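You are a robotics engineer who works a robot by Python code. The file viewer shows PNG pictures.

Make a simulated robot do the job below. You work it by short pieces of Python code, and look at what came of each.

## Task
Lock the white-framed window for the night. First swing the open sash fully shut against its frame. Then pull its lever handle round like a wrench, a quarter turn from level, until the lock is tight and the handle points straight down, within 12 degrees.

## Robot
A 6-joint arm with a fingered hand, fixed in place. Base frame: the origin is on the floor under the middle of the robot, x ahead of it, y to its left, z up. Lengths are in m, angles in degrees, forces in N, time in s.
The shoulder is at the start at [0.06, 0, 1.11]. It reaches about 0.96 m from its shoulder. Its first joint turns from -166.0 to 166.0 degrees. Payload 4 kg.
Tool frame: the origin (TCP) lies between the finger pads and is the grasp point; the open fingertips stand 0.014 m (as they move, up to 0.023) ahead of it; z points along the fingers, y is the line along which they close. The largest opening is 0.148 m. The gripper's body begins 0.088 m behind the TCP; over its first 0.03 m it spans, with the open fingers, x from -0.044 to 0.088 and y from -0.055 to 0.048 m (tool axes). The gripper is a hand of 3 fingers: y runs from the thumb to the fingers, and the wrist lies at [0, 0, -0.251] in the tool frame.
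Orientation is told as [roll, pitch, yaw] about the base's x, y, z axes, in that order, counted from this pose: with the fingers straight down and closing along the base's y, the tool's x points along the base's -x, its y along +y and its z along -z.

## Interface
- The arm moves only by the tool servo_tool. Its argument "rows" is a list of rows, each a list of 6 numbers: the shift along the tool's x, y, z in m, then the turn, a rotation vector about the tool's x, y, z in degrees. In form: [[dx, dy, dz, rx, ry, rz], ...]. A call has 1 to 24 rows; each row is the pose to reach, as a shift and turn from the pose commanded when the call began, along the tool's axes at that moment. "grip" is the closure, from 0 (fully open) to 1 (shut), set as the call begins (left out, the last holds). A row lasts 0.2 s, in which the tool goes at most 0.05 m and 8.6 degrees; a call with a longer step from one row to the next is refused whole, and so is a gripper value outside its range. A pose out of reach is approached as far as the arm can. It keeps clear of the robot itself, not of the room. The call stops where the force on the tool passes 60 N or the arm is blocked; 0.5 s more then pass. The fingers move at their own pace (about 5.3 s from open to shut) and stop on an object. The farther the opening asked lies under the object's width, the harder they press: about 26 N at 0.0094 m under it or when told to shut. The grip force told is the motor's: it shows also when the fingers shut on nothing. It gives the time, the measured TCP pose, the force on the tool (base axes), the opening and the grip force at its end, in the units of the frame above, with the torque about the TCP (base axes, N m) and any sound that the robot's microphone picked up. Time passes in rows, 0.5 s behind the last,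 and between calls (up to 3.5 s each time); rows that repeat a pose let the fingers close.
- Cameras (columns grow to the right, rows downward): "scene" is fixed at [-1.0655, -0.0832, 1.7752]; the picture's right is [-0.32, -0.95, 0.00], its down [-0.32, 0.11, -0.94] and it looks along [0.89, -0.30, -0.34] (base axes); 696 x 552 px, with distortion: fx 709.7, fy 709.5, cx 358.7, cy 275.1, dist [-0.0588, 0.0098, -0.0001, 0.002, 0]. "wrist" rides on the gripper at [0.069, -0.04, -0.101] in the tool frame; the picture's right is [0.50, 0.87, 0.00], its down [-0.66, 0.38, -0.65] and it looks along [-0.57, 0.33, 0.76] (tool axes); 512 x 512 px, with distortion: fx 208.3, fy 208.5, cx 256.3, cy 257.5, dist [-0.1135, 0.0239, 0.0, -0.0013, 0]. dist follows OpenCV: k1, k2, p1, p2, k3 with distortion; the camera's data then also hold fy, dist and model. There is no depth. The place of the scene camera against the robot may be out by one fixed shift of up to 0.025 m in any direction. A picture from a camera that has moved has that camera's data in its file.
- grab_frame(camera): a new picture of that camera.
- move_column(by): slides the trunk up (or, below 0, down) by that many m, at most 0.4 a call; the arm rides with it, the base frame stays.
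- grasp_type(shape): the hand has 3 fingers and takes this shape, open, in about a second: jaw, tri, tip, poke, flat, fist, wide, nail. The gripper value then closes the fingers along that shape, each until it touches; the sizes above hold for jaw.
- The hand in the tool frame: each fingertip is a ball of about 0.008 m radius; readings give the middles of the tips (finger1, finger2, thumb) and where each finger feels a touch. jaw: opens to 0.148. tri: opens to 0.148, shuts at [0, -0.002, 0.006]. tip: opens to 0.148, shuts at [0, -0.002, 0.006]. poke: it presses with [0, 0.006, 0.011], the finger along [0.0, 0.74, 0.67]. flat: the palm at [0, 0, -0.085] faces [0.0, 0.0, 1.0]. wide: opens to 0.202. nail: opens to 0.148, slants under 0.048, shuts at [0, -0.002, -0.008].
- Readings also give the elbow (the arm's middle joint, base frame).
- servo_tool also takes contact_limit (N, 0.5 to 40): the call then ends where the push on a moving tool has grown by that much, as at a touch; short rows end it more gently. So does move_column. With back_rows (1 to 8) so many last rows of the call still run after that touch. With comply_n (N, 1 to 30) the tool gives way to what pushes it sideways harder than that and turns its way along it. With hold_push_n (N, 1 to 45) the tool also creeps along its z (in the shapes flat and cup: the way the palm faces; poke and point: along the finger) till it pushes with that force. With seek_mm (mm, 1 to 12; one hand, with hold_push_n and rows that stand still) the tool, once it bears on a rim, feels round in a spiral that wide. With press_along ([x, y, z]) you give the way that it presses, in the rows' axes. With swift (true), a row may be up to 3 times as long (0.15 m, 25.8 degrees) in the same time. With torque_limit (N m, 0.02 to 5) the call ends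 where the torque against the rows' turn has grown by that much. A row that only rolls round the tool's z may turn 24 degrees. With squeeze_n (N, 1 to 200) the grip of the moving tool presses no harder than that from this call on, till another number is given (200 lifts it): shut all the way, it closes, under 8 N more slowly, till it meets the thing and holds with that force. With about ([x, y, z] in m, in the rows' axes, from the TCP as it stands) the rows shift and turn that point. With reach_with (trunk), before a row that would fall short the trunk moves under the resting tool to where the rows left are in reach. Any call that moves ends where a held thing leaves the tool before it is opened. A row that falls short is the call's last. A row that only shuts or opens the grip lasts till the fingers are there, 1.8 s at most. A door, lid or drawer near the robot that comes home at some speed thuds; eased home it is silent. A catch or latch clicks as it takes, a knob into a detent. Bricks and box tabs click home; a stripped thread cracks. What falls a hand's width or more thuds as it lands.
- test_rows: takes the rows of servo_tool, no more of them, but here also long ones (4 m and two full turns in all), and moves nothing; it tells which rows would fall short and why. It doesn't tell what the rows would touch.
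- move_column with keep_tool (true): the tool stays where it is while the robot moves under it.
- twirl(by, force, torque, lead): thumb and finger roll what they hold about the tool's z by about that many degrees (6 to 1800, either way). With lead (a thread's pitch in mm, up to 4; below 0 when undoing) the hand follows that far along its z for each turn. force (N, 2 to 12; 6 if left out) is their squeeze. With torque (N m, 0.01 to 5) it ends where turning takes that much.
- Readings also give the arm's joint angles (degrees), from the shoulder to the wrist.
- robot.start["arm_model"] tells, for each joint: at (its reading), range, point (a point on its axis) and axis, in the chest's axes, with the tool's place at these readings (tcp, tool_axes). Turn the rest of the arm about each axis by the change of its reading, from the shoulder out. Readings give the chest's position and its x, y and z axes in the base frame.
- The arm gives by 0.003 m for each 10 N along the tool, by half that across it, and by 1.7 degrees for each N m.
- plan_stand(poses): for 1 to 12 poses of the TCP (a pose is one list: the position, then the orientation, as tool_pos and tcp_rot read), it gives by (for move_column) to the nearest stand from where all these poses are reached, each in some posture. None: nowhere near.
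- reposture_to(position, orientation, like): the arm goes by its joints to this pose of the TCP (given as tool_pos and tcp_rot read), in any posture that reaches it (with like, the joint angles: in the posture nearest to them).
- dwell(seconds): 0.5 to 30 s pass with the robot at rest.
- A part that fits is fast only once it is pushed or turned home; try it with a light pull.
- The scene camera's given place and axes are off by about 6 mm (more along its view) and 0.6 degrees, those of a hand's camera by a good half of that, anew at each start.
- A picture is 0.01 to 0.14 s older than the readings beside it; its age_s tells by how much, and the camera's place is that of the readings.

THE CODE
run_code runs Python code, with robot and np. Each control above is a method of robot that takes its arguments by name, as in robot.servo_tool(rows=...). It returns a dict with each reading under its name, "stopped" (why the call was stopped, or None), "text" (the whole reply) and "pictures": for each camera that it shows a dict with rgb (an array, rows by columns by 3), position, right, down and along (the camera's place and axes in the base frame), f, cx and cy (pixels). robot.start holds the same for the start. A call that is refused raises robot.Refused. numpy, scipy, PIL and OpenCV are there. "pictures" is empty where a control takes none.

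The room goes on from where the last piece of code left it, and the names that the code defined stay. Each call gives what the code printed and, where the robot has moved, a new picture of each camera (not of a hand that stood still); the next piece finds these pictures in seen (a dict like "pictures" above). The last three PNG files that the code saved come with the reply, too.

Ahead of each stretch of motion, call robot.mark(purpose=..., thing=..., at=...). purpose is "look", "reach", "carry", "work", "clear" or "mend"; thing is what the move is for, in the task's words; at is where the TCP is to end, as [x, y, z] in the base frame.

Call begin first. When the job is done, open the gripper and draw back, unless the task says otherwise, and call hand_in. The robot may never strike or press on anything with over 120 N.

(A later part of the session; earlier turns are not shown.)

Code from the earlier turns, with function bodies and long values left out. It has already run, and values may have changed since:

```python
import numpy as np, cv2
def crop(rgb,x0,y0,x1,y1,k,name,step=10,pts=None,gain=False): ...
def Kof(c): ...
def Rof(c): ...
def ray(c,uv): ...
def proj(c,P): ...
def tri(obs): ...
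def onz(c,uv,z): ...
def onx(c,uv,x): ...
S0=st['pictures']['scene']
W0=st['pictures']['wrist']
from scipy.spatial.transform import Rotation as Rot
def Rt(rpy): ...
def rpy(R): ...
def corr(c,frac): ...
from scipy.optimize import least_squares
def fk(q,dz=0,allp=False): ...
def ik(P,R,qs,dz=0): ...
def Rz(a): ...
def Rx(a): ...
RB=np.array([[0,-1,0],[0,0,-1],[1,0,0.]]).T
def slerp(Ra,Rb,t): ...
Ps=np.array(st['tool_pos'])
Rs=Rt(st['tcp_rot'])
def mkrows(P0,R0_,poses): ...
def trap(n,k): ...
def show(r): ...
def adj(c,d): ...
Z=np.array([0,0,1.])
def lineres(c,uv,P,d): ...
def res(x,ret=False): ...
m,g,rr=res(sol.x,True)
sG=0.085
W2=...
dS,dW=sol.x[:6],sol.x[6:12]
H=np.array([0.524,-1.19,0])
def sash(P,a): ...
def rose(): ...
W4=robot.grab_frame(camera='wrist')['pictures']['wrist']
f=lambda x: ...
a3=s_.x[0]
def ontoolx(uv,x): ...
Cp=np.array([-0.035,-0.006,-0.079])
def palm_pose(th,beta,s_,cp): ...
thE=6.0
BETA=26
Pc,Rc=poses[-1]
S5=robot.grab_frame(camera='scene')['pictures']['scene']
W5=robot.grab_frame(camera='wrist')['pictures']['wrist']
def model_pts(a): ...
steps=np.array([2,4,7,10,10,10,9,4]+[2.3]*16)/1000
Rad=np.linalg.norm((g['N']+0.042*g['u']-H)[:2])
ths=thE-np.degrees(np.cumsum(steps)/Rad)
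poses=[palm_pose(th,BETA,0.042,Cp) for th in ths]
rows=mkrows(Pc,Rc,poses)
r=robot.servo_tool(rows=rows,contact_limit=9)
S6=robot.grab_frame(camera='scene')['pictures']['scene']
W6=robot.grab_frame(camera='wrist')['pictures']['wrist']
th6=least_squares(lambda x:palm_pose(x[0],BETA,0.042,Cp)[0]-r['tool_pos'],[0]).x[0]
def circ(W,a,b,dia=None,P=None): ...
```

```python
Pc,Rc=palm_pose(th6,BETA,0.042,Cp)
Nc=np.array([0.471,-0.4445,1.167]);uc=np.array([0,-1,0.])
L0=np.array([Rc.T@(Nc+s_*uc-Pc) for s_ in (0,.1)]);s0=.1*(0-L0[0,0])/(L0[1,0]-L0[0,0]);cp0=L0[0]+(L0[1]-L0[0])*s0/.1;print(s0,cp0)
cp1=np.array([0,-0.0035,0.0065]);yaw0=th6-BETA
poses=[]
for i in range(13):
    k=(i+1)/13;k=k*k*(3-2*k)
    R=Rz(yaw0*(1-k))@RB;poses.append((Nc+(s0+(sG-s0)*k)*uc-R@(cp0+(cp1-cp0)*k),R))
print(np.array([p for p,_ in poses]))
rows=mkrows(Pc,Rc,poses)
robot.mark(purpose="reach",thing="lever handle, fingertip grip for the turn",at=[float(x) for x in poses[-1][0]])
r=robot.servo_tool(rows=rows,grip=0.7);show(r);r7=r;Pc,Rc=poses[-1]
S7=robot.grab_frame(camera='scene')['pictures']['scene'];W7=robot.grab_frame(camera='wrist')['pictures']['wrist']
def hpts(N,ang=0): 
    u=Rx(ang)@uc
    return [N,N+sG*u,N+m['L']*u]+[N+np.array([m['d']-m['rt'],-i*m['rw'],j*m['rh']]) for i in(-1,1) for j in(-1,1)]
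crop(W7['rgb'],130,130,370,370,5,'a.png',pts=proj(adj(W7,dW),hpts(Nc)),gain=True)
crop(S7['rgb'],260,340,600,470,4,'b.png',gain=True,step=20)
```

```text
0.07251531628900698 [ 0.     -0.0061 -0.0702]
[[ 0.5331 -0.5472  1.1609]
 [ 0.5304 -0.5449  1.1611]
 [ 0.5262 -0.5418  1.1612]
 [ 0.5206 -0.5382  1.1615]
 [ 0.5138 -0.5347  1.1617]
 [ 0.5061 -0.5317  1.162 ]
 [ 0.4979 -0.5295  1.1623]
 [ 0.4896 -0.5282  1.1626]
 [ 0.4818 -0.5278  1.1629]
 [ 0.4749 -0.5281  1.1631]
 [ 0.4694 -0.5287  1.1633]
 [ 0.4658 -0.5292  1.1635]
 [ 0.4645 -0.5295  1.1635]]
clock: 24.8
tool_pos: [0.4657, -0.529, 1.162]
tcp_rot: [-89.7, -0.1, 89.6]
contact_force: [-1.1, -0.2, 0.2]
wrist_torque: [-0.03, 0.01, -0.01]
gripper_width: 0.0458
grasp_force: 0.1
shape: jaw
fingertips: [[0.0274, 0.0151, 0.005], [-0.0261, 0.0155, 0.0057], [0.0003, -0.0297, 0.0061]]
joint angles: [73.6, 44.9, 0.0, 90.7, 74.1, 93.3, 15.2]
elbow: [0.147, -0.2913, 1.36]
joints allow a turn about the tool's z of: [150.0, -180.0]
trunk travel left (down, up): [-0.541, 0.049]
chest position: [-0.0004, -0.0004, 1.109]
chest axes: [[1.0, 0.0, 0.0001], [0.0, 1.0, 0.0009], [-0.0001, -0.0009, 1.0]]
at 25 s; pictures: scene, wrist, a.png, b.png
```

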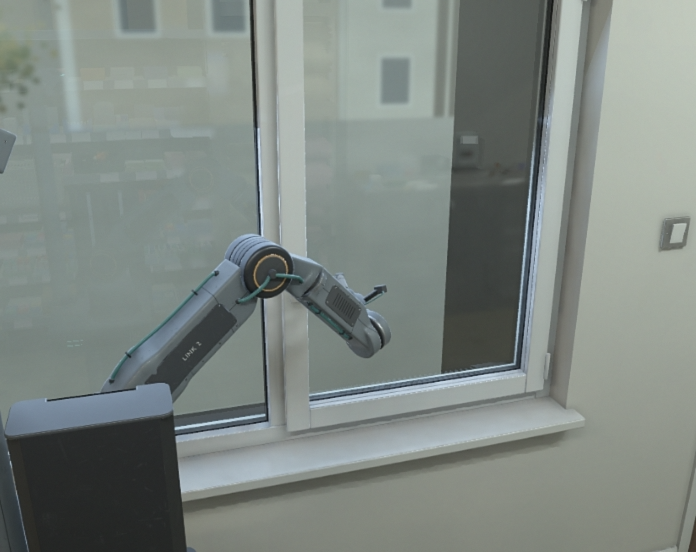

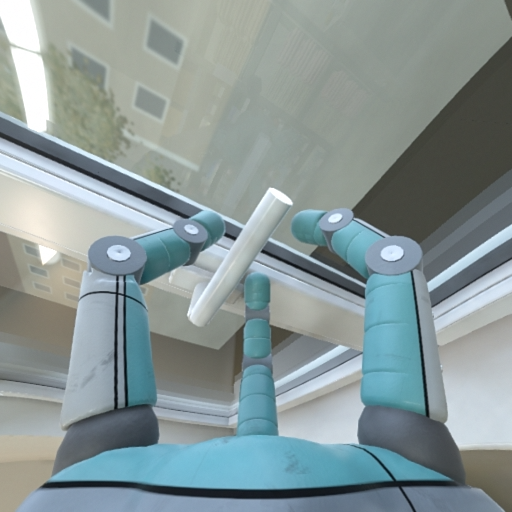

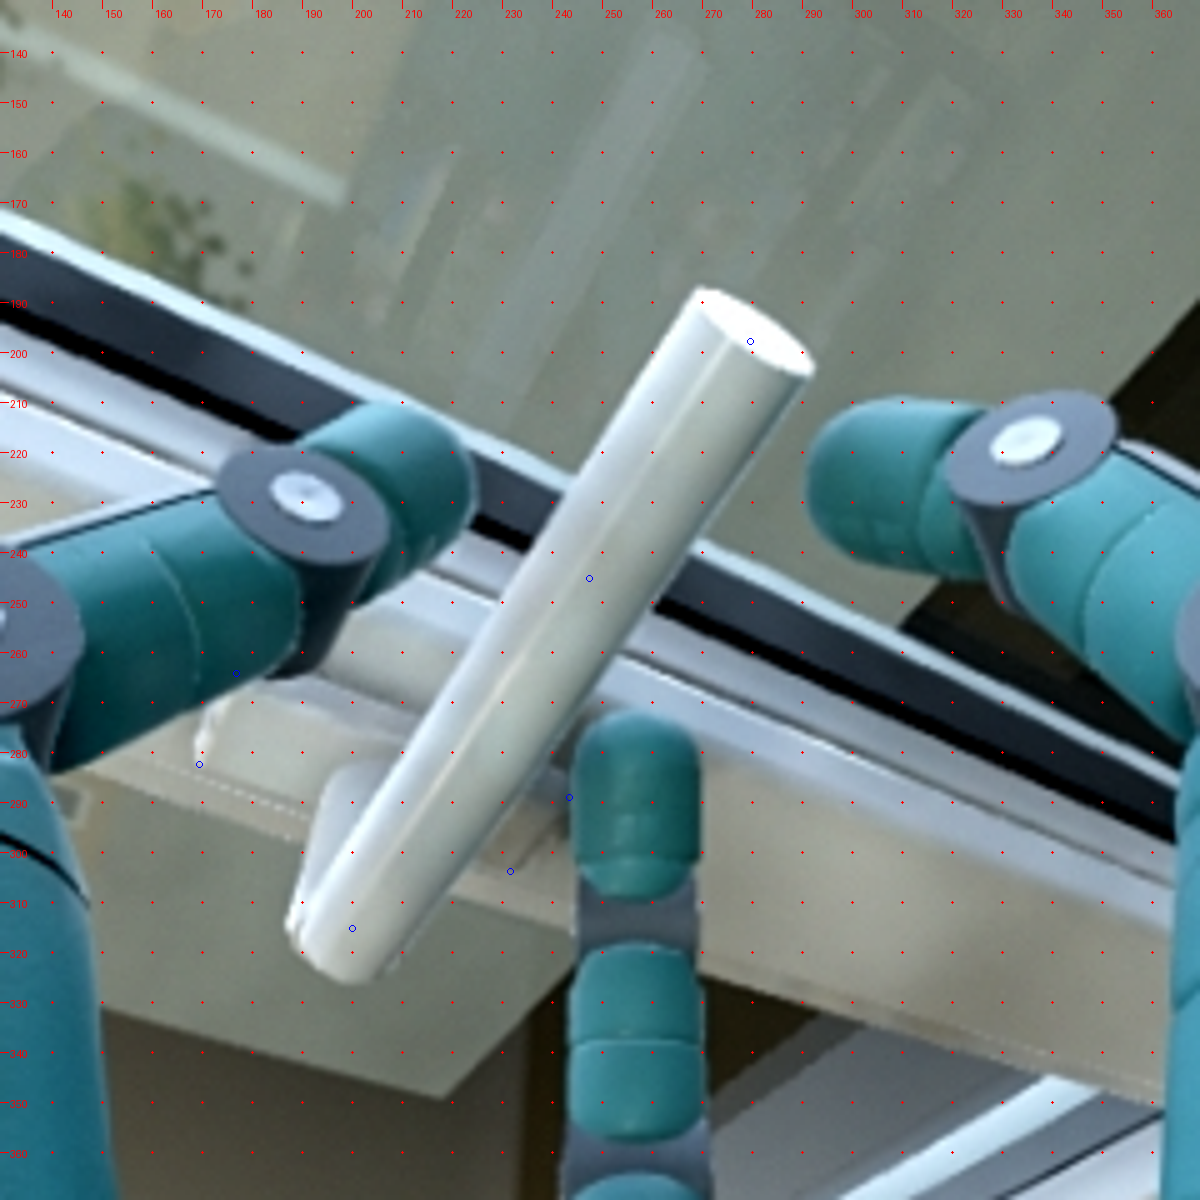

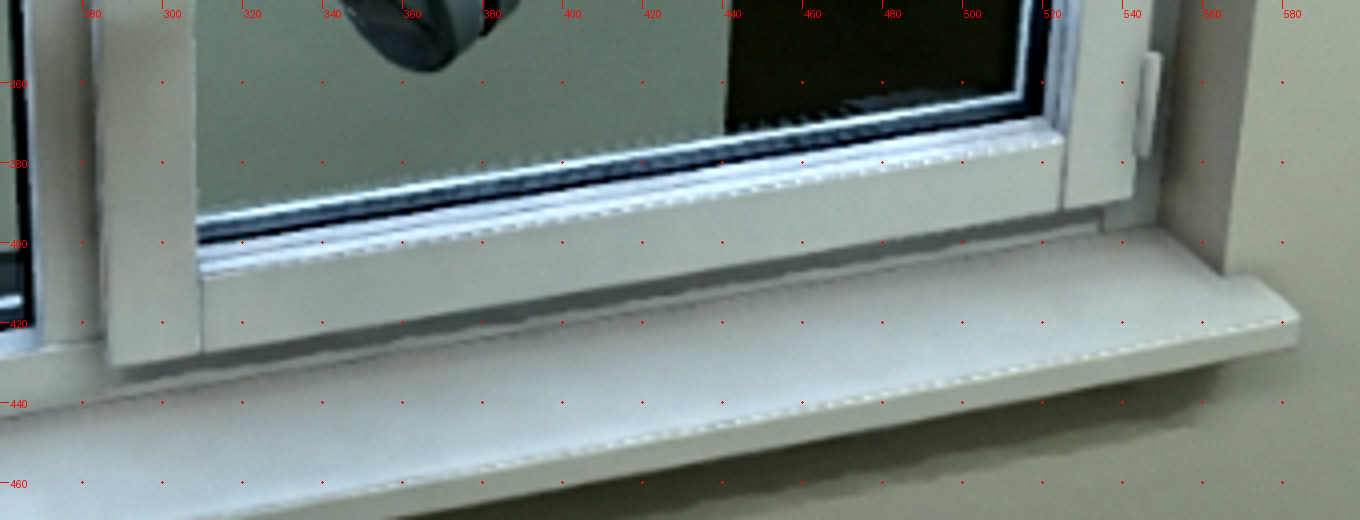

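```python
W7a=adj(W7,dW)
def f(x):
    p=proj(W7a,hpts(x[:3],x[3]))
    return np.r_[p[2]-(280.5,195.7),(p[0]-(199.5,316))*.5,p[4]-(169,281),p[3]-(232,304),(x[2]-1.167)/.0015,x[3]/1.5]
s_=least_squares(f,np.r_[Nc,0]);print(s_.x,s_.fun.round(1),circ(W7,(268.7,187.5),(292.5,203.5),.0147))
N7=s_.x[:3]
print('lever in tool frame',Rt(r7['tcp_rot']).T@(N7+sG*uc-r7['tool_pos']))
if np.linalg.norm(N7-Nc)<0.003:
    robot.mark(purpose="reach",thing="lever handle, fingertip grip for the turn",at=[float(x) for x in Pc])
    r=robot.servo_tool(rows=[[0]*6],grip=0.86);show(r);r8=r
    W8=robot.grab_frame(camera='wrist')['pictures']['wrist']
    crop(W8['rgb'],130,130,370,370,5,'a.png',pts=proj(adj(W8,dW),hpts(N7)),gain=True)
```

```text
[ 0.4702 -0.446   1.1674 -0.0751] [ 0.1 -0.1  0.3 -0.5  0.1  0.9 -0.2 -0.5  0.3 -0.1] [ 0.4709 -0.5662  1.1673]
lever in tool frame [ 0.002  -0.0054  0.0045]
clock: 26.0
tool_pos: [0.4654, -0.5288, 1.1625]
tcp_rot: [-89.7, -0.1, 89.6]
contact_force: [-0.2, -0.5, 0.0]
mean force: [-0.25, 0.03, 0.35]
wrist_torque: [0.02, 0.04, 0.01]
gripper_width: 0.0247
grasp_force: 15.1
shape: jaw
fingertips: [[0.0076, 0.0084, 0.0007], [-0.0052, 0.0084, 0.0011], [0.0001, -0.0185, 0.0051]]
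touch: [-, [-0.0022, 0.005, 0.0049], [0.0, -0.0144, 0.0063]]
joint angles: [73.6, 44.9, 0.0, 90.7, 74.0, 93.4, 15.3]
elbow: [0.1445, -0.2885, 1.3631]
joints allow a turn about the tool's z of: [150.0, -180.0]
trunk travel left (down, up): [-0.541, 0.049]
chest position: [-0.0005, -0.0002, 1.109]
chest axes: [[1.0, 0.0, 0.0002], [0.0, 1.0, 0.0008], [-0.0002, -0.0008, 1.0]]
at 26 s; pictures: scene, wrist, a.png
```

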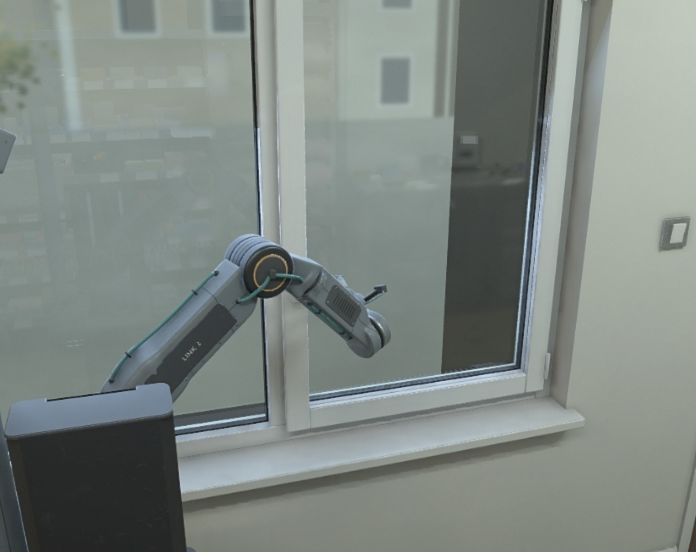

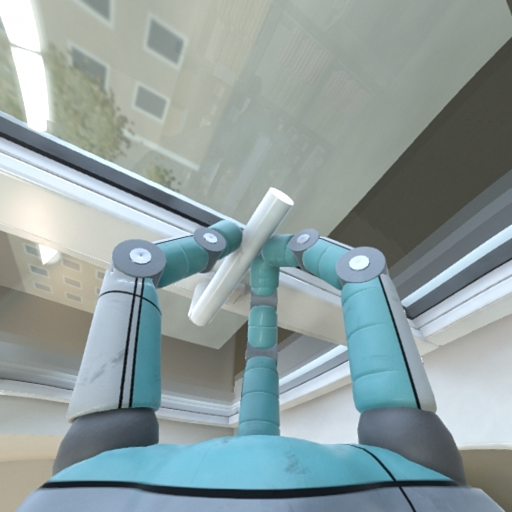

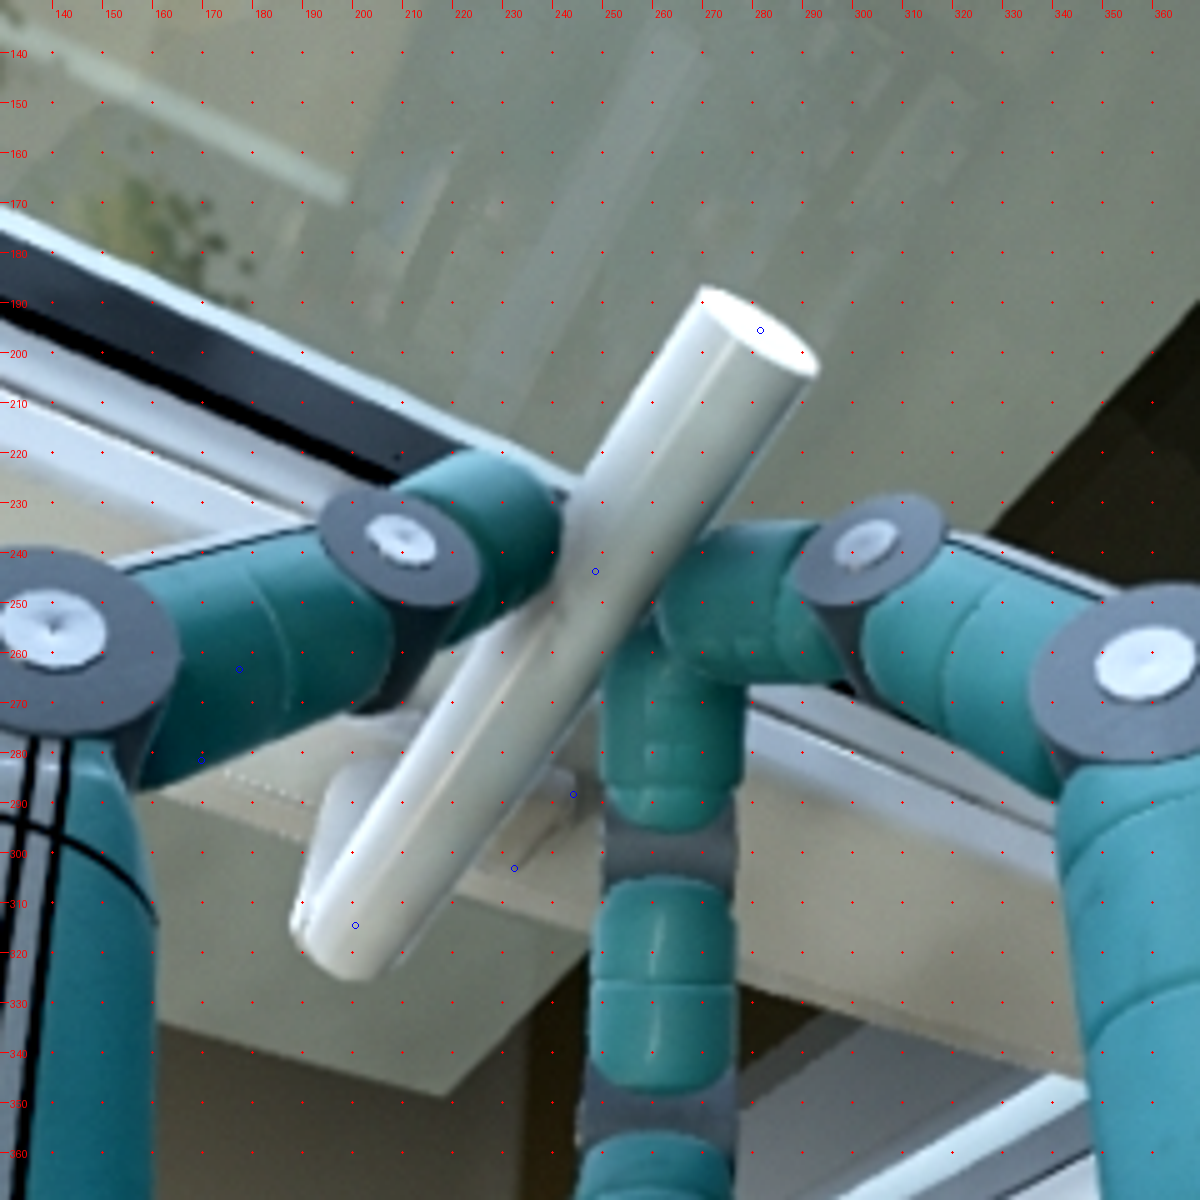

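```python
Pg,Rg=Pc.copy(),Rc.copy()
PV=N7.copy()
def turn_pose(a,push): return PV+Rx(a)@(Pg-PV)+np.array([push,0,0]),Rx(a)@Rg
angs=np.r_[1.5,4,np.linspace(7.3,60,17)]
poses=[turn_pose(a,0.002*min(1,(i+1)/2)) for i,a in enumerate(angs)]
rows=mkrows(Pc,Rc,poses)
robot.mark(purpose="work",thing="lever handle, pulled round to point straight down",at=[float(x) for x in poses[-1][0]])
r=robot.servo_tool(rows=rows,contact_limit=30);show(r);r9=r
if r['stopped'] is None: Pc,Rc=poses[-1]
def hand_angle(r): return Rot.from_matrix(Rt(r['tcp_rot'])@Rg.T).as_rotvec(degrees=True)
print(hand_angle(r))
W9=robot.grab_frame(camera='wrist')['pictures']['wrist'];S9=robot.grab_frame(camera='scene')['pictures']['scene']
crop(W9['rgb'],130,130,370,370,5,'a.png',pts=proj(adj(W9,dW),hpts(N7,hand_angle(r)[0])),gain=True)
crop(S9['rgb'],260,340,600,470,4,'b.png',gain=True,step=20)
```

```text
clock: 28.0
tool_pos: [0.4639, -0.524, 1.1543]
tcp_rot: [-92.3, -15.5, 89.7]
contact_force: [-1.5, 2.8, 15.9]
wrist_torque: [-0.22, -0.16, 0.0]
gripper_width: 0.0253
grasp_force: 14.1
shape: jaw
fingertips: [[0.0065, 0.0007, -0.0001], [-0.0051, 0.0021, -0.001], [-0.0002, -0.0267, 0.0061]]
touch: [-, -, [0.0009, -0.0216, 0.008]]
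joint angles: [73.5, 46.0, 0.0, 92.7, 75.5, 96.2, 26.1]
elbow: [0.1486, -0.2949, 1.3542]
joints allow a turn about the tool's z of: [140.0, -200.0]
trunk travel left (down, up): [-0.541, 0.049]
chest position: [-0.0002, -0.0004, 1.1085]
chest axes: [[1.0, 0.0002, 0.0011], [-0.0002, 1.0, -0.0003], [-0.0011, 0.0003, 1.0]]
stopped in row 7: the held thing left the tool; the commanded pose is now the measured one
[15.4919 -2.3265 -0.6092]
at 28 s; pictures: scene, wrist, a.png, b.png
```

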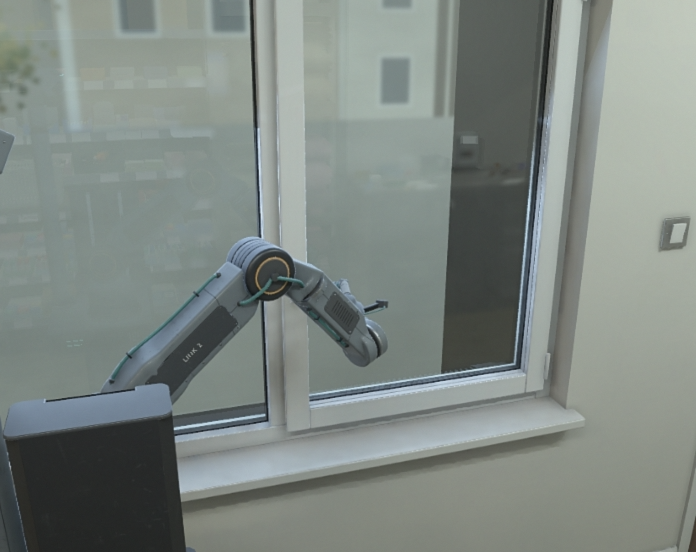

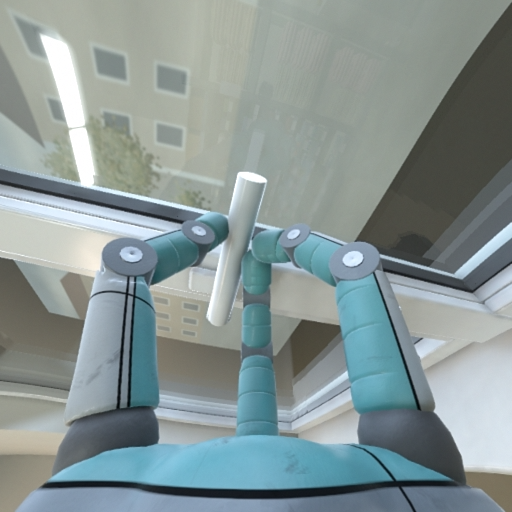

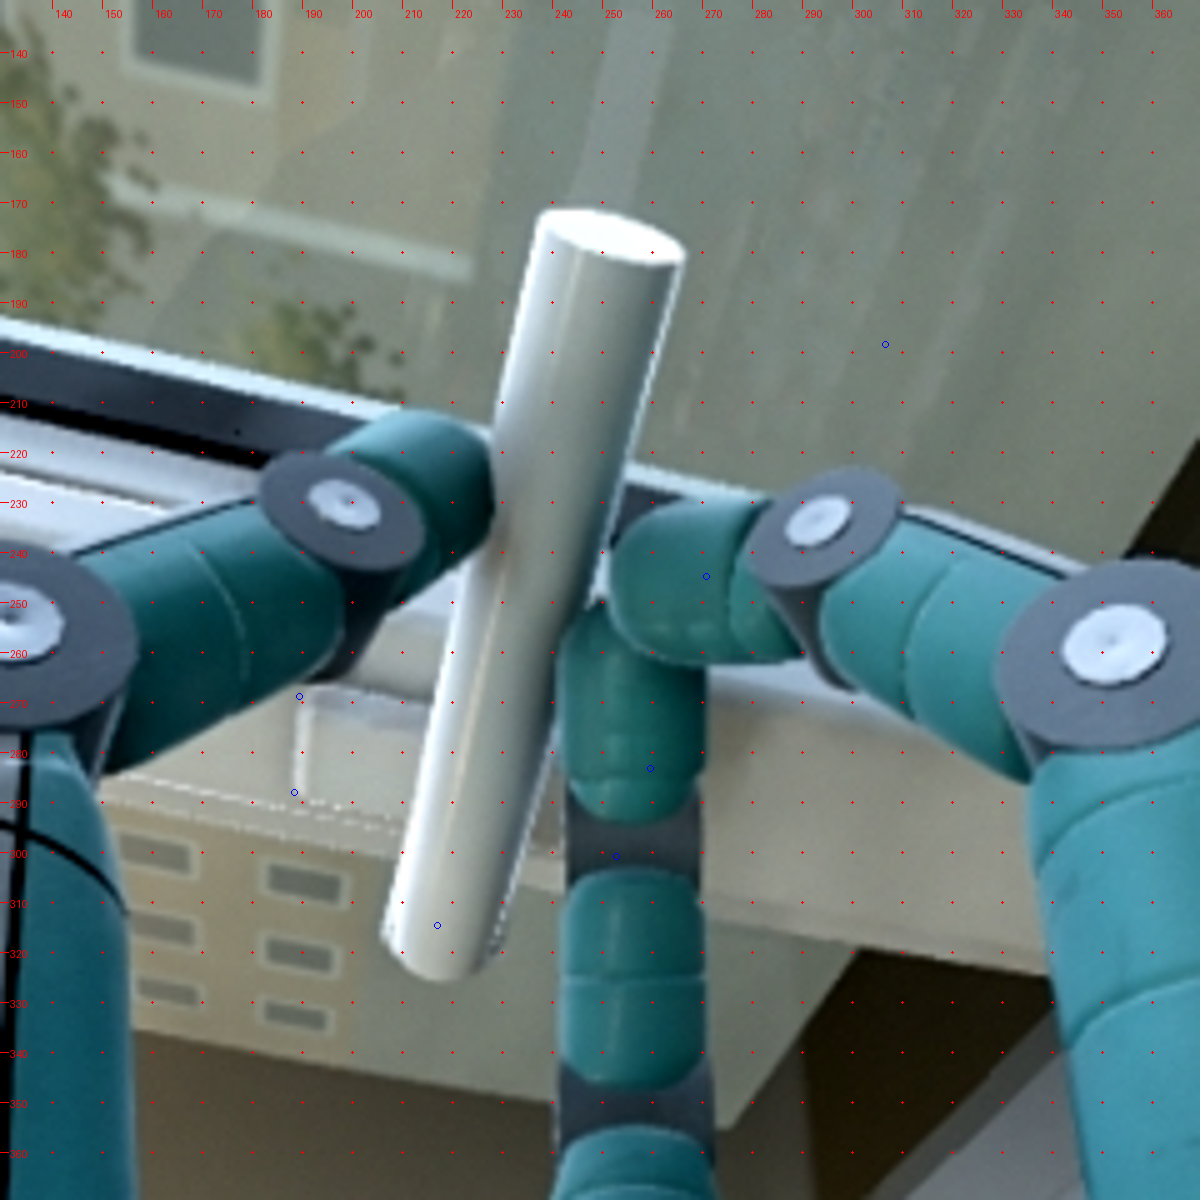

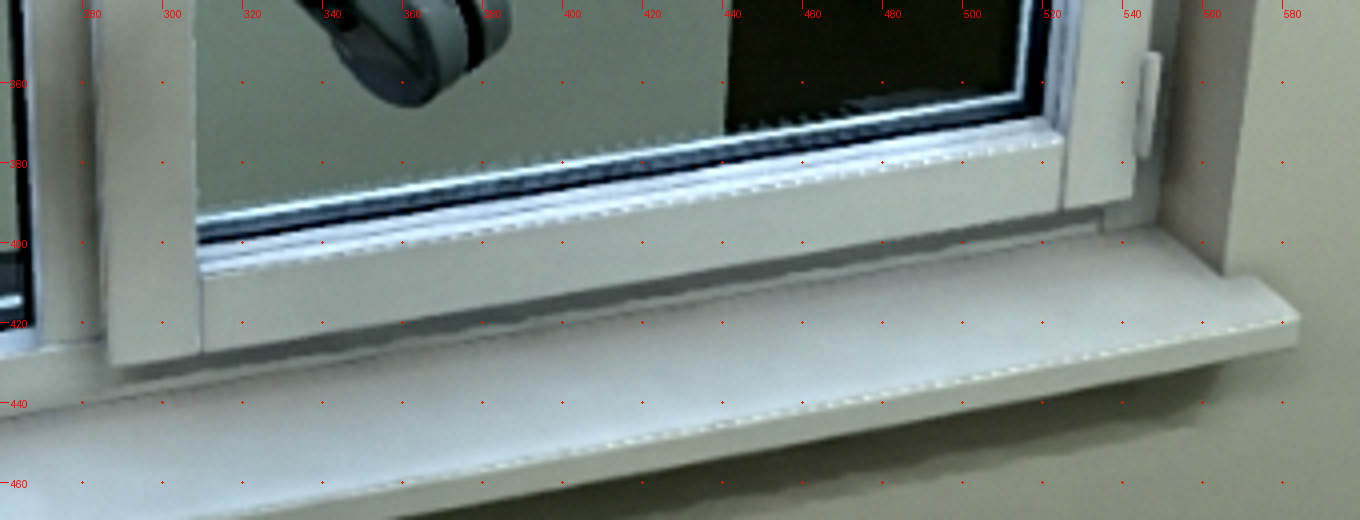

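```python
from scipy.ndimage import map_coordinates, gaussian_filter1d
def edge(rgb,p0,p1,sign,half=3,n=60,mode='grad'):
    gI=rgb.astype(float).mean(2);p0=np.array(p0,float);p1=np.array(p1,float);d=(p1-p0)/np.linalg.norm(p1-p0);nn=np.array([-d[1],d[0]])
    out=[];ts=np.arange(-half,half+.01,.1)
    for t in np.linspace(0,1,n):
        c=p0+(p1-p0)*t
        prof=np.mean([map_coordinates(gI,[(c+d*k)[1]+ts*nn[1],(c+d*k)[0]+ts*nn[0]],order=1) for k in(-2,-1,0,1,2)],0)
        v=gaussian_filter1d(prof,6,order=1 if mode=='grad' else 2,mode='nearest')*sign;out.append(c+nn*ts[v.argmax()])
    return np.array(out)
Sx=[robot.grab_frame(camera='scene')['pictures']['scene']['rgb'].astype(float) for _ in range(6)];Sav=np.mean(Sx,0)
Sa=adj(S0,dS)
def fitl(pts,z):
    P=np.array([onz(Sa,p,z) for p in pts]);k=np.polyfit(P[:,1],P[:,0],1)
    for _ in range(3):
        e=P[:,0]-np.polyval(k,P[:,1]);ok=abs(e)<2*e.std()+1e-4;k=np.polyfit(P[ok,1],P[ok,0],1)
    return 'angle %.2f x(-.42)=%.4f x(-1.18)=%.4f sd %.4f'%(-np.degrees(k[0]),np.polyval(k,-.42),np.polyval(k,-1.18),e[ok].std())
for nm,im in (('S6',S6['rgb']),('S7',S7['rgb']),('now',Sav)):
    print(nm,'sash bottom',fitl(edge(im,(300,429),(530,390.7),-1),m['az']))
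    print(nm,'sash gasket',fitl(edge(im,(315,399.5),(512,369.3),1,half=2),m['az']+.06))
print('sill top edge',fitl(edge(Sav,(190,491),(575,420.5),-1),m['mz']-.05))
print('sill/frame',fitl(edge(Sav,(185,456.3),(525,399.7),1,mode='ridge',half=2),m['mz']-.05))
print('frame top edge S0',fitl(np.r_[edge(S0['rgb'],(293,423),(329,417.3),-1,n=10),edge(S0['rgb'],(376,410),(450,397.3),-1,n=20),edge(S0['rgb'],(182,441),(262,428),-1,n=20)],m['mz']))
print('open sash bottom S0',fitl(edge(S0['rgb'],(356,497),(428,455.5),-1),m['az']))
crop(Sav.astype(np.uint8),250,380,350,460,12,'a.png',gain=True)
crop(Sav.astype(np.uint8),490,340,590,420,12,'b.png',gain=True)
crop(W7['rgb'],330,230,512,400,7,'c.png',gain=True)
```

```text
S6 sash bottom angle -0.10 x(-.42)=0.5137 x(-1.18)=0.5124 sd 0.0003
S6 sash gasket angle -0.07 x(-.42)=0.5489 x(-1.18)=0.5480 sd 0.0004
S7 sash bottom angle -0.08 x(-.42)=0.5136 x(-1.18)=0.5125 sd 0.0003
S7 sash gasket angle -0.07 x(-.42)=0.5489 x(-1.18)=0.5480 sd 0.0004
now sash bottom angle -0.09 x(-.42)=0.5137 x(-1.18)=0.5124 sd 0.0003
now sash gasket angle -0.07 x(-.42)=0.5489 x(-1.18)=0.5480 sd 0.0004
sill top edge angle -0.22 x(-.42)=0.3899 x(-1.18)=0.3869 sd 0.0004
sill/frame angle -0.13 x(-.42)=0.5425 x(-1.18)=0.5407 sd 0.0005
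frame top edge S0 angle 0.17 x(-.42)=0.5380 x(-1.18)=0.5403 sd 0.0012
open sash bottom S0 angle 26.41 x(-.42)=0.1591 x(-1.18)=0.5094 sd 0.0002
at 28 s; pictures: a.png, b.png, c.png
```

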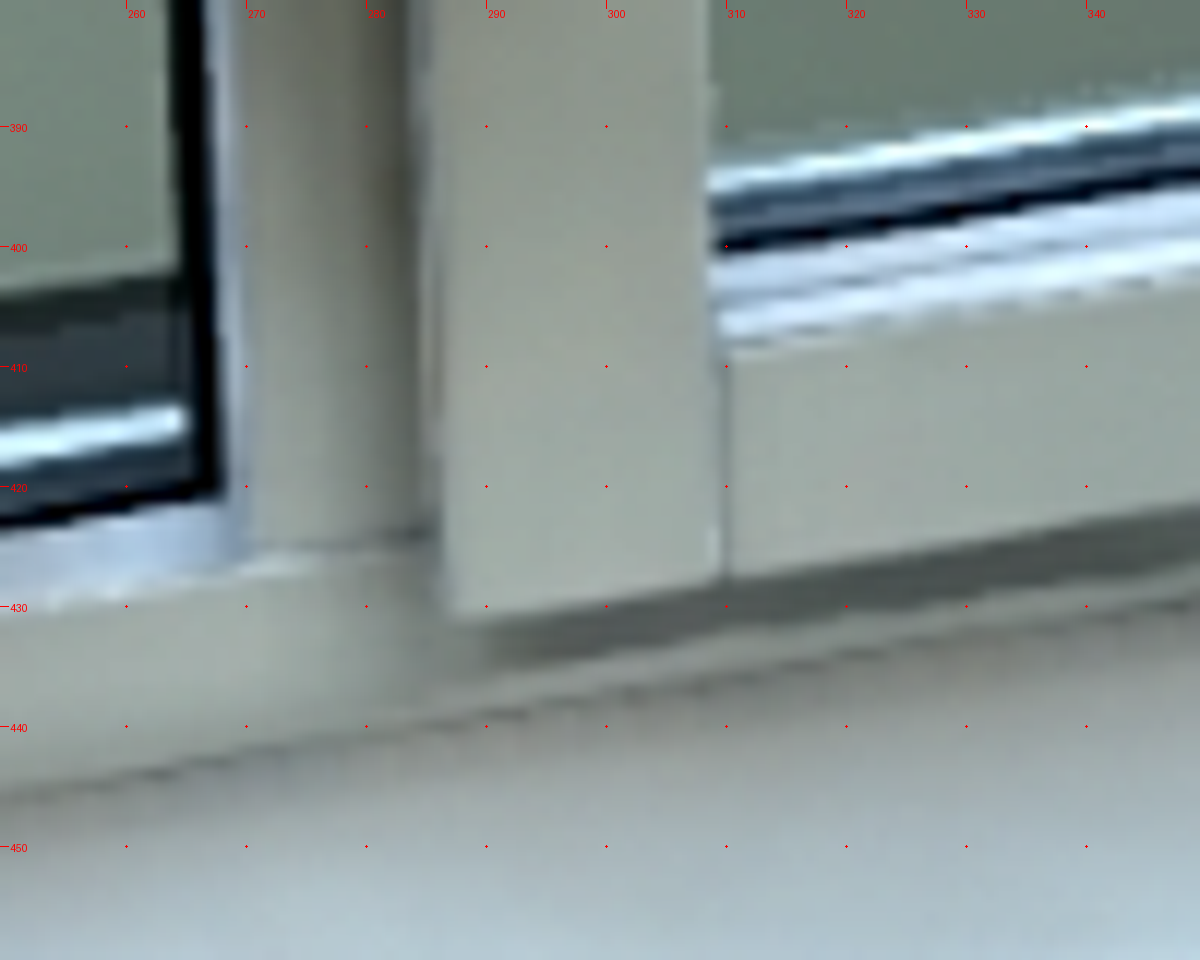

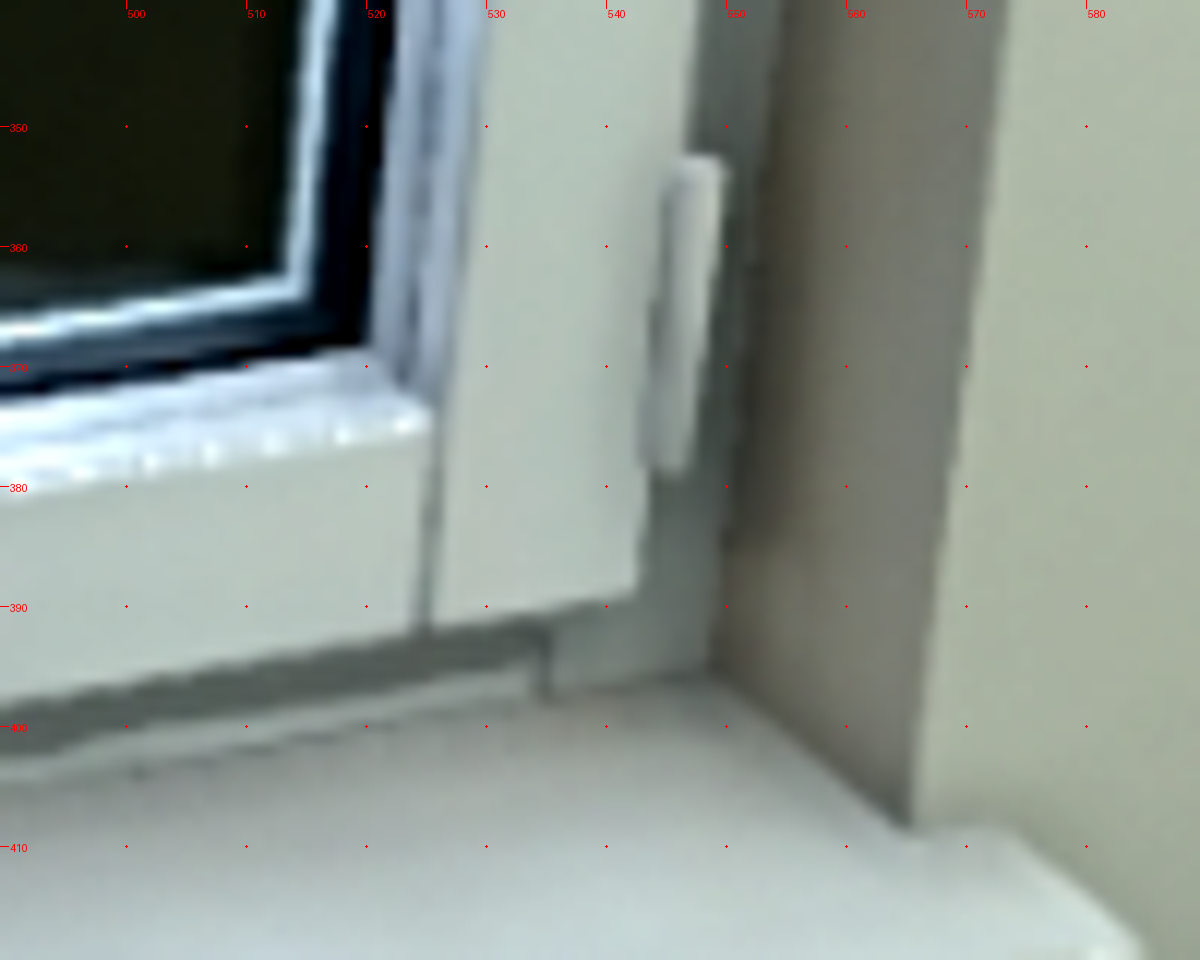

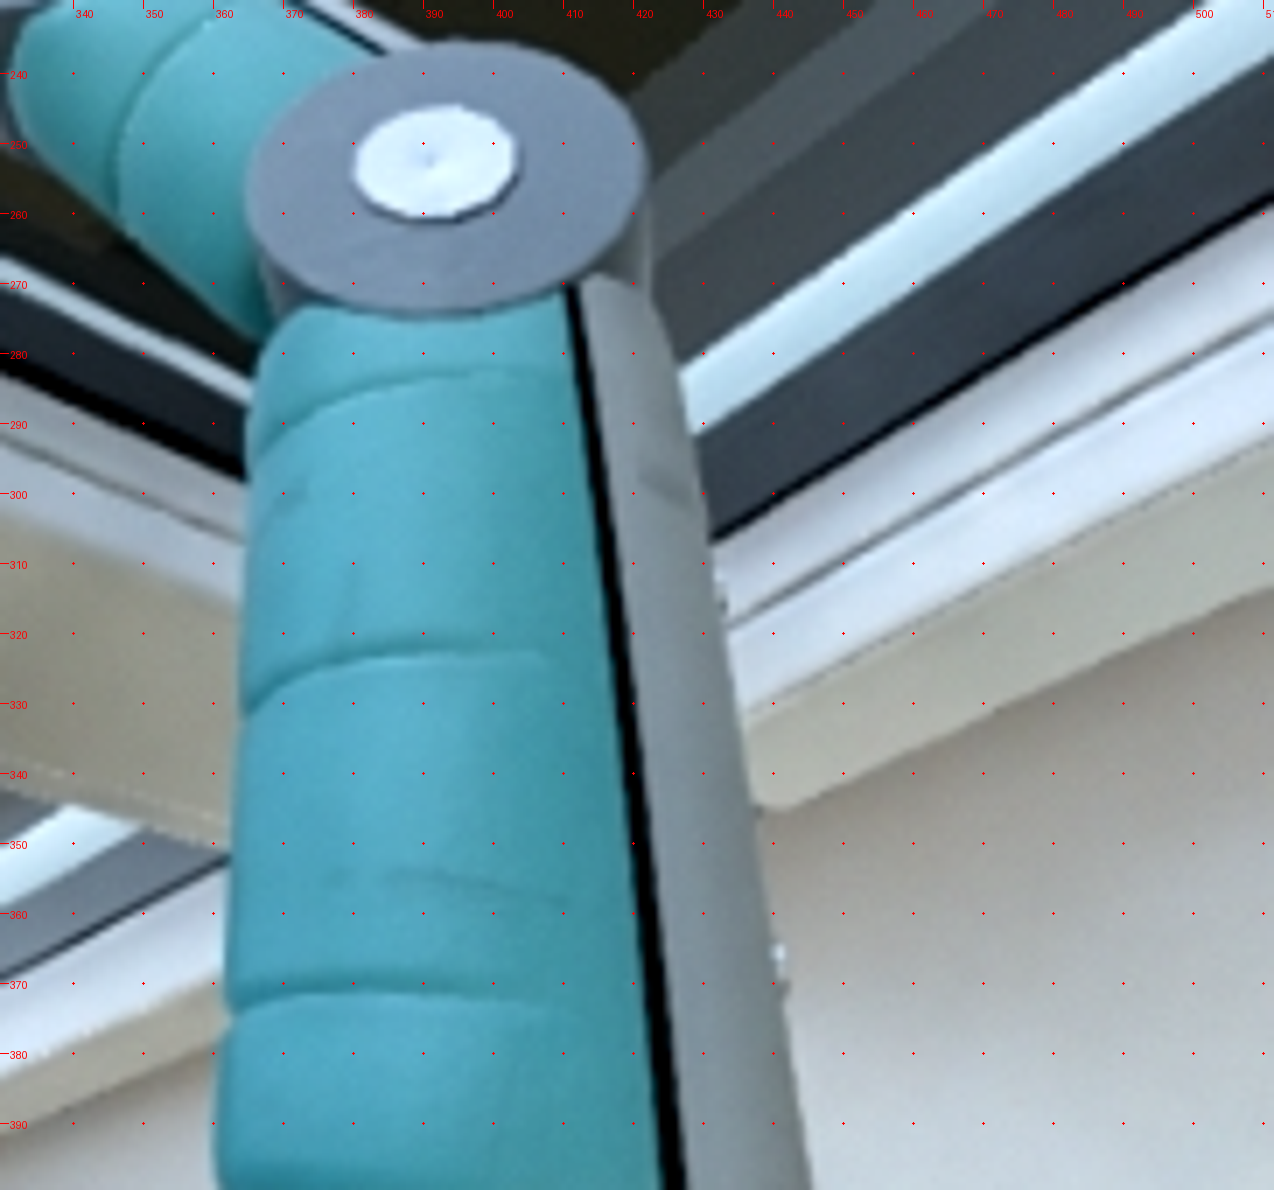

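```python
import re,ast
def cmd_pose(ft):
    def tp(row):
        t=robot.test_rows(rows=[row])['text'];return np.array(ast.literal_eval(re.search(r'base frame\): (\[\[.*?\]\])',t).group(1))).mean(0)
    A=[];C=[]
    for i in range(3):
        e=[0.]*6;e[i]=.3;a=tp(e);e[i]=-.3;b=tp(e);A.append((a-b)/.6);C.append((a+b)/2)
    U,_,Vt=np.linalg.svd(np.array(A).T);R=U@Vt
    return np.mean(C,0)-R@np.mean(ft,0),R,np.array(A).T
Pq,Rq,Aq=cmd_pose(r9['fingertips']);print(Pq,rpy(Rq),Aq)
Wn=robot.grab_frame(camera='wrist')['pictures']['wrist']
Rct=Rof(W0)@Rs; pct=Rs.T@(W0['position']-Ps)
def tool_from_cam(W):
    R=Rof(W).T@Rct;return W['position']-R@pct,R
P_,R_=tool_from_cam(Wn);print('now',P_,rpy(R_))
Wna=adj(W9,dW)
def f(x):
    p=proj(Wna,hpts(x[:3],x[3]))
    return np.r_[p[2]-(251.7,177),(p[0]-(217.5,316.5))*.5,p[4]-(189,289),p[6]-(189.5,270),(x[:3]-N7)/.0015]
s_=least_squares(f,np.r_[N7,0]);print(s_.x,s_.fun.round(1))
def Ry(a): return Rot.from_euler('y',a,degrees=True).as_matrix()
def hook_pose(a,roll,p=20,sc=.084,Yl=-.006,zl=-.020,lead=0,push=0):
    Rh=Ry(-p)   # hook frame: x along the fingers, z trailing
    P=sc*uc-Rh@np.array([zl,0,Yl])+np.array([push,0,-lead])
    return PV+Rx(a)@P,Rx(a)@Rh@Rx(roll)@RB
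for roll in (60,-60):
    q=np.array(r9['joint angles']);q[6]+=roll-15
    for a in (0,30,60,90,97):
        q,e=ik(*hook_pose(a,roll,lead=0.02*(a>0)),q);print(roll,a,q.round(0),round(e,1))
```

```text
[ 0.4651 -0.5247  1.1481] [-91.3779 -16.0236  89.5102] [[-0.0078  0.0267  1.    ]
 [-0.96    0.2767 -0.0156]
 [-0.275  -0.9617  0.0228]]
now [ 0.464  -0.5235  1.1539] [-92.2669 -15.554   89.6178]
[ 0.4698 -0.4451  1.167   0.5251] [ 0.  -0.2 -0.1 -0.4 -0.4  0.1  0.3 -0.  -0.3  0.6 -0.3]
60 0 [ 70.  53.   0.  87.  80. 115.  59.] 0.0
60 30 [ 68.  54.   0. 100.  89. 113.  76.] 0.0
60 60 [ 65.  49.   0. 114. 100. 107. 100.] 0.0
60 90 [ 61.  42.   0. 124. 109.  95. 131.] 0.0
60 97 [ 61.  39.   0. 126. 111.  91. 139.] 0.0
-60 0 [ 70.  53.   0.  88.  80. 115. -61.] 0.0
-60 30 [ 68.  54.   0. 100.  89. 113. -44.] 0.0
-60 60 [ 65.  49.   0. 114. 100. 107. -20.] 0.0
-60 90 [ 61.  42.   0. 124. 109.  95.  11.] 0.0
-60 97 [ 61.  39.   0. 126. 111.  91.  19.] 0.0
at 28 s; pictures: scene, wrist
```

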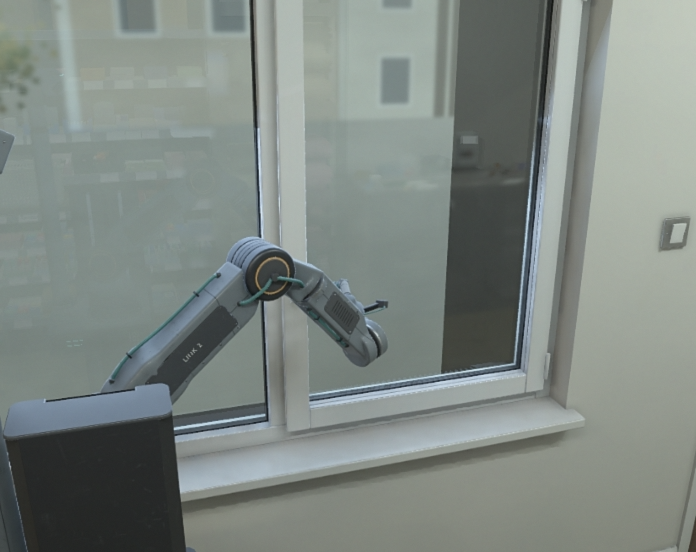

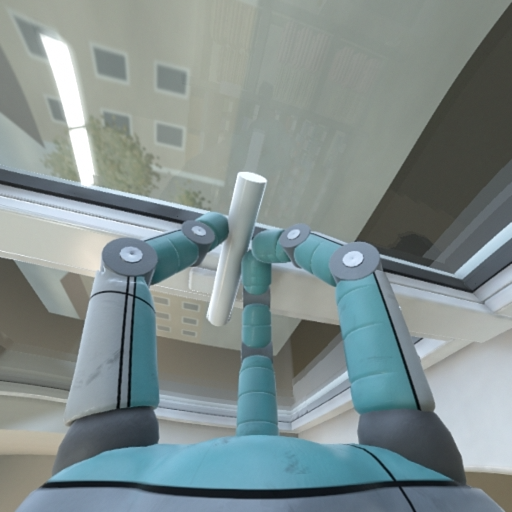

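```python
from scipy.interpolate import PchipInterpolator
PV=np.array([0.470,-0.4456,1.167])
def finger_pts(rho):
    k=rho-.008
    pr=np.array([[.037,-.088,.011],[.0434+.45*k,-.043-.1*k,.0105],[.022+.85*k,-.015-.05*k,.009],[rho,.006,.008]])
    pr=np.vstack([np.linspace(pr[i],pr[i+1],12) for i in range(3)])
    return [np.c_[pr[:,0]*c,pr[:,0]*s_,pr[:,1],pr[:,2]] for c,s_ in ((.866,.5),(-.866,.5),(0,-1))]
def clear(P,R,rho,a=0.5):
    out=[];u=Rx(a)@uc;dep=[]
    for F in finger_pts(rho):
        Q=F[:,:3]@R.T+P-PV;s_=np.clip(Q@u,0,.1204);D=Q-s_[:,None]*u;d=np.linalg.norm(D,axis=1)
        rl=np.sqrt((.0095*D[:,0]/d)**2+.0072**2*(1-(D[:,0]/d)**2))
        out.append((d-rl-F[:,3]).min());dep.append((Q[:,0]+F[:,3]).max())
    return (np.array(out)*1000).round(1),(np.array(dep)*1000).round(1)
kn=np.array([[3,16,2,.079,.0105,.008],[5,18,4,.080,.0105,.023],[6,23,6,.080,.009,.029],[8,38,12,.082,.001,.031],[10,53,18,.084,-.007,.029],[11,58,19.5,.084,-.0075,.024],[12,60,20,.084,-.0075,.015],[15,60,20,.084,-.007,-.014],[17,60,20,.084,-.006,-.020]])
ip=PchipInterpolator(kn[:,0],kn[:,1:])
P3,R3=hook_pose(.5,*ip(3))
poses=[(Pq+(P3-Pq)*t,slerp(Rq,R3,t)) for t in (.35,.75)]+[hook_pose(.5,*ip(i)) for i in range(3,18)]
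cl=[clear(P,R,.0305) for P,R in poses]
for (P,R),c in zip(poses,cl): print(P,c)
for rho in (.02,.017,.0145,.012): print(rho,clear(*poses[-1],rho))
rows=mkrows(Pq,Rq,poses)
t=robot.test_rows(rows=rows)['text'];print(t)
if 'every row is in reach' in t and min(c[0].min() for c in cl[2:])>1.5:
    robot.mark(purpose="mend",thing="lever handle, hooked deeper with two fingers",at=[float(x) for x in poses[-1][0]])
    r=robot.servo_tool(rows=rows,grip=0.7);show(r);r10=r
    if r['stopped'] is None: Pc,Rc=poses[-1]
    print(Pc,rpy(Rc))
    W10=robot.grab_frame(camera='wrist')['pictures']['wrist'];S10=robot.grab_frame(camera='scene')['pictures']['scene']
    crop(W10['rgb'],110,130,390,400,4,'a.png',pts=proj(adj(W10,dW),hpts(PV,.5)),gain=True)
    print('sash bottom',fitl(edge(S10['rgb'],(300,429),(530,390.7),-1),m['az']))
```

```text
[ 0.4641 -0.5246  1.1507] (array([22. ,  7.8, -1.3]), array([8.5, 8.6, 7.3]))
[ 0.4631 -0.5246  1.1537] (array([19.1,  4.7,  1.8]), array([7.7, 7.4, 6.1]))
[ 0.4624 -0.5245  1.1555] (array([17.3,  2.8,  3.7]), array([7.1, 6.6, 5.3]))
[ 0.4545 -0.5252  1.1551] (array([18.8,  4.5,  5.4]), array([-0.4, -1.1, -2.9]))
[ 0.4478 -0.5255  1.1542] (array([21.7,  7.7,  8.6]), array([ -6.6,  -7.8, -10.2]))
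[ 0.4421 -0.5255  1.1543] (array([24.7,  9.5, 13. ]), array([-11.4, -13.5, -16.9]))
[ 0.4407 -0.5263  1.1562] (array([24.4,  7.8, 15.3]), array([-11.3, -15.3, -19.4]))
[ 0.4399 -0.5275  1.1589] (array([22.7,  7.7, 17. ]), array([-10.4, -17.1, -21.2]))
[ 0.4396 -0.5288  1.1619] (array([19.8,  9.9, 18. ]), array([ -8.8, -18.8, -22.2]))
[ 0.4403 -0.5296  1.164 ] (array([17. , 12.6, 17.2]), array([ -6.7, -19.7, -21.7]))
[ 0.4449 -0.5296  1.1653] (array([13.7, 11.3, 12.9]), array([ -1.3, -16.3, -16.9]))
[ 0.4533 -0.5296  1.1682] (array([9.5, 8.2, 8.2]), array([ 7.4, -8.2, -8.2]))
[ 0.4634 -0.5296  1.1718] (array([7.5, 7.3, 7.3]), array([17.4,  1.8,  1.8]))
[ 0.4737 -0.5297  1.1753] (array([9.9, 9.2, 9.2]), array([27.8, 12.1, 12.1]))
[ 0.4808 -0.5297  1.1776] (array([13. , 10.4, 10.4]), array([34.8, 19.2, 19.2]))
[ 0.4847 -0.5297  1.1786] (array([15. , 10.7, 10.7]), array([38.8, 23.1, 23.1]))
[ 0.4867 -0.5297  1.1787] (array([16.4, 10.5, 10.5]), array([40.8, 25.2, 25.2]))
0.02 (array([7.7, 6.3, 6.3]), array([37.2, 27. , 27. ]))
0.017 (array([5.3, 5.1, 5.1]), array([36.2, 27.5, 27.5]))
0.0145 (array([3.4, 4.1, 4.1]), array([35.3, 27.9, 27.9]))
0.012 (array([1.5, 3.1, 3.1]), array([34.5, 28.3, 28.3]))
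every row is in reach
fingertips at the last pose, as now bent (base frame): [[0.489, -0.532, 1.173], [0.484, -0.525, 1.182], [0.488, -0.553, 1.194]]
clock: 31.9
tool_pos: [0.4859, -0.5302, 1.1803]
tcp_rot: [-126.8, -54.9, 121.1]
contact_force: [0.0, 0.3, 0.0]
wrist_torque: [-0.04, -0.01, -0.01]
gripper_width: 0.0446
grasp_force: 0.1
shape: jaw
fingertips: [[0.0265, 0.0149, 0.0061], [-0.0262, 0.0151, 0.0062], [-0.0007, -0.0312, 0.0059]]
joint angles: [70.1, 53.3, 0.0, 88.0, 79.7, 115.0, 58.3]
elbow: [0.1744, -0.3179, 1.3142]
joints allow a turn about the tool's z of: [110.0, -230.0]
trunk travel left (down, up): [-0.541, 0.049]
chest position: [-0.0, -0.0018, 1.1096]
chest axes: [[1.0, 0.0, 0.0], [0.0, 1.0, 0.0009], [0.0, -0.0009, 1.0]]
[ 0.4867 -0.5297  1.1787] [-126.4956  -54.898   121.004 ]
sash bottom angle -0.09 x(-.42)=0.5136 x(-1.18)=0.5124 sd 0.0003
at 32 s; pictures: scene, wrist, a.png
```

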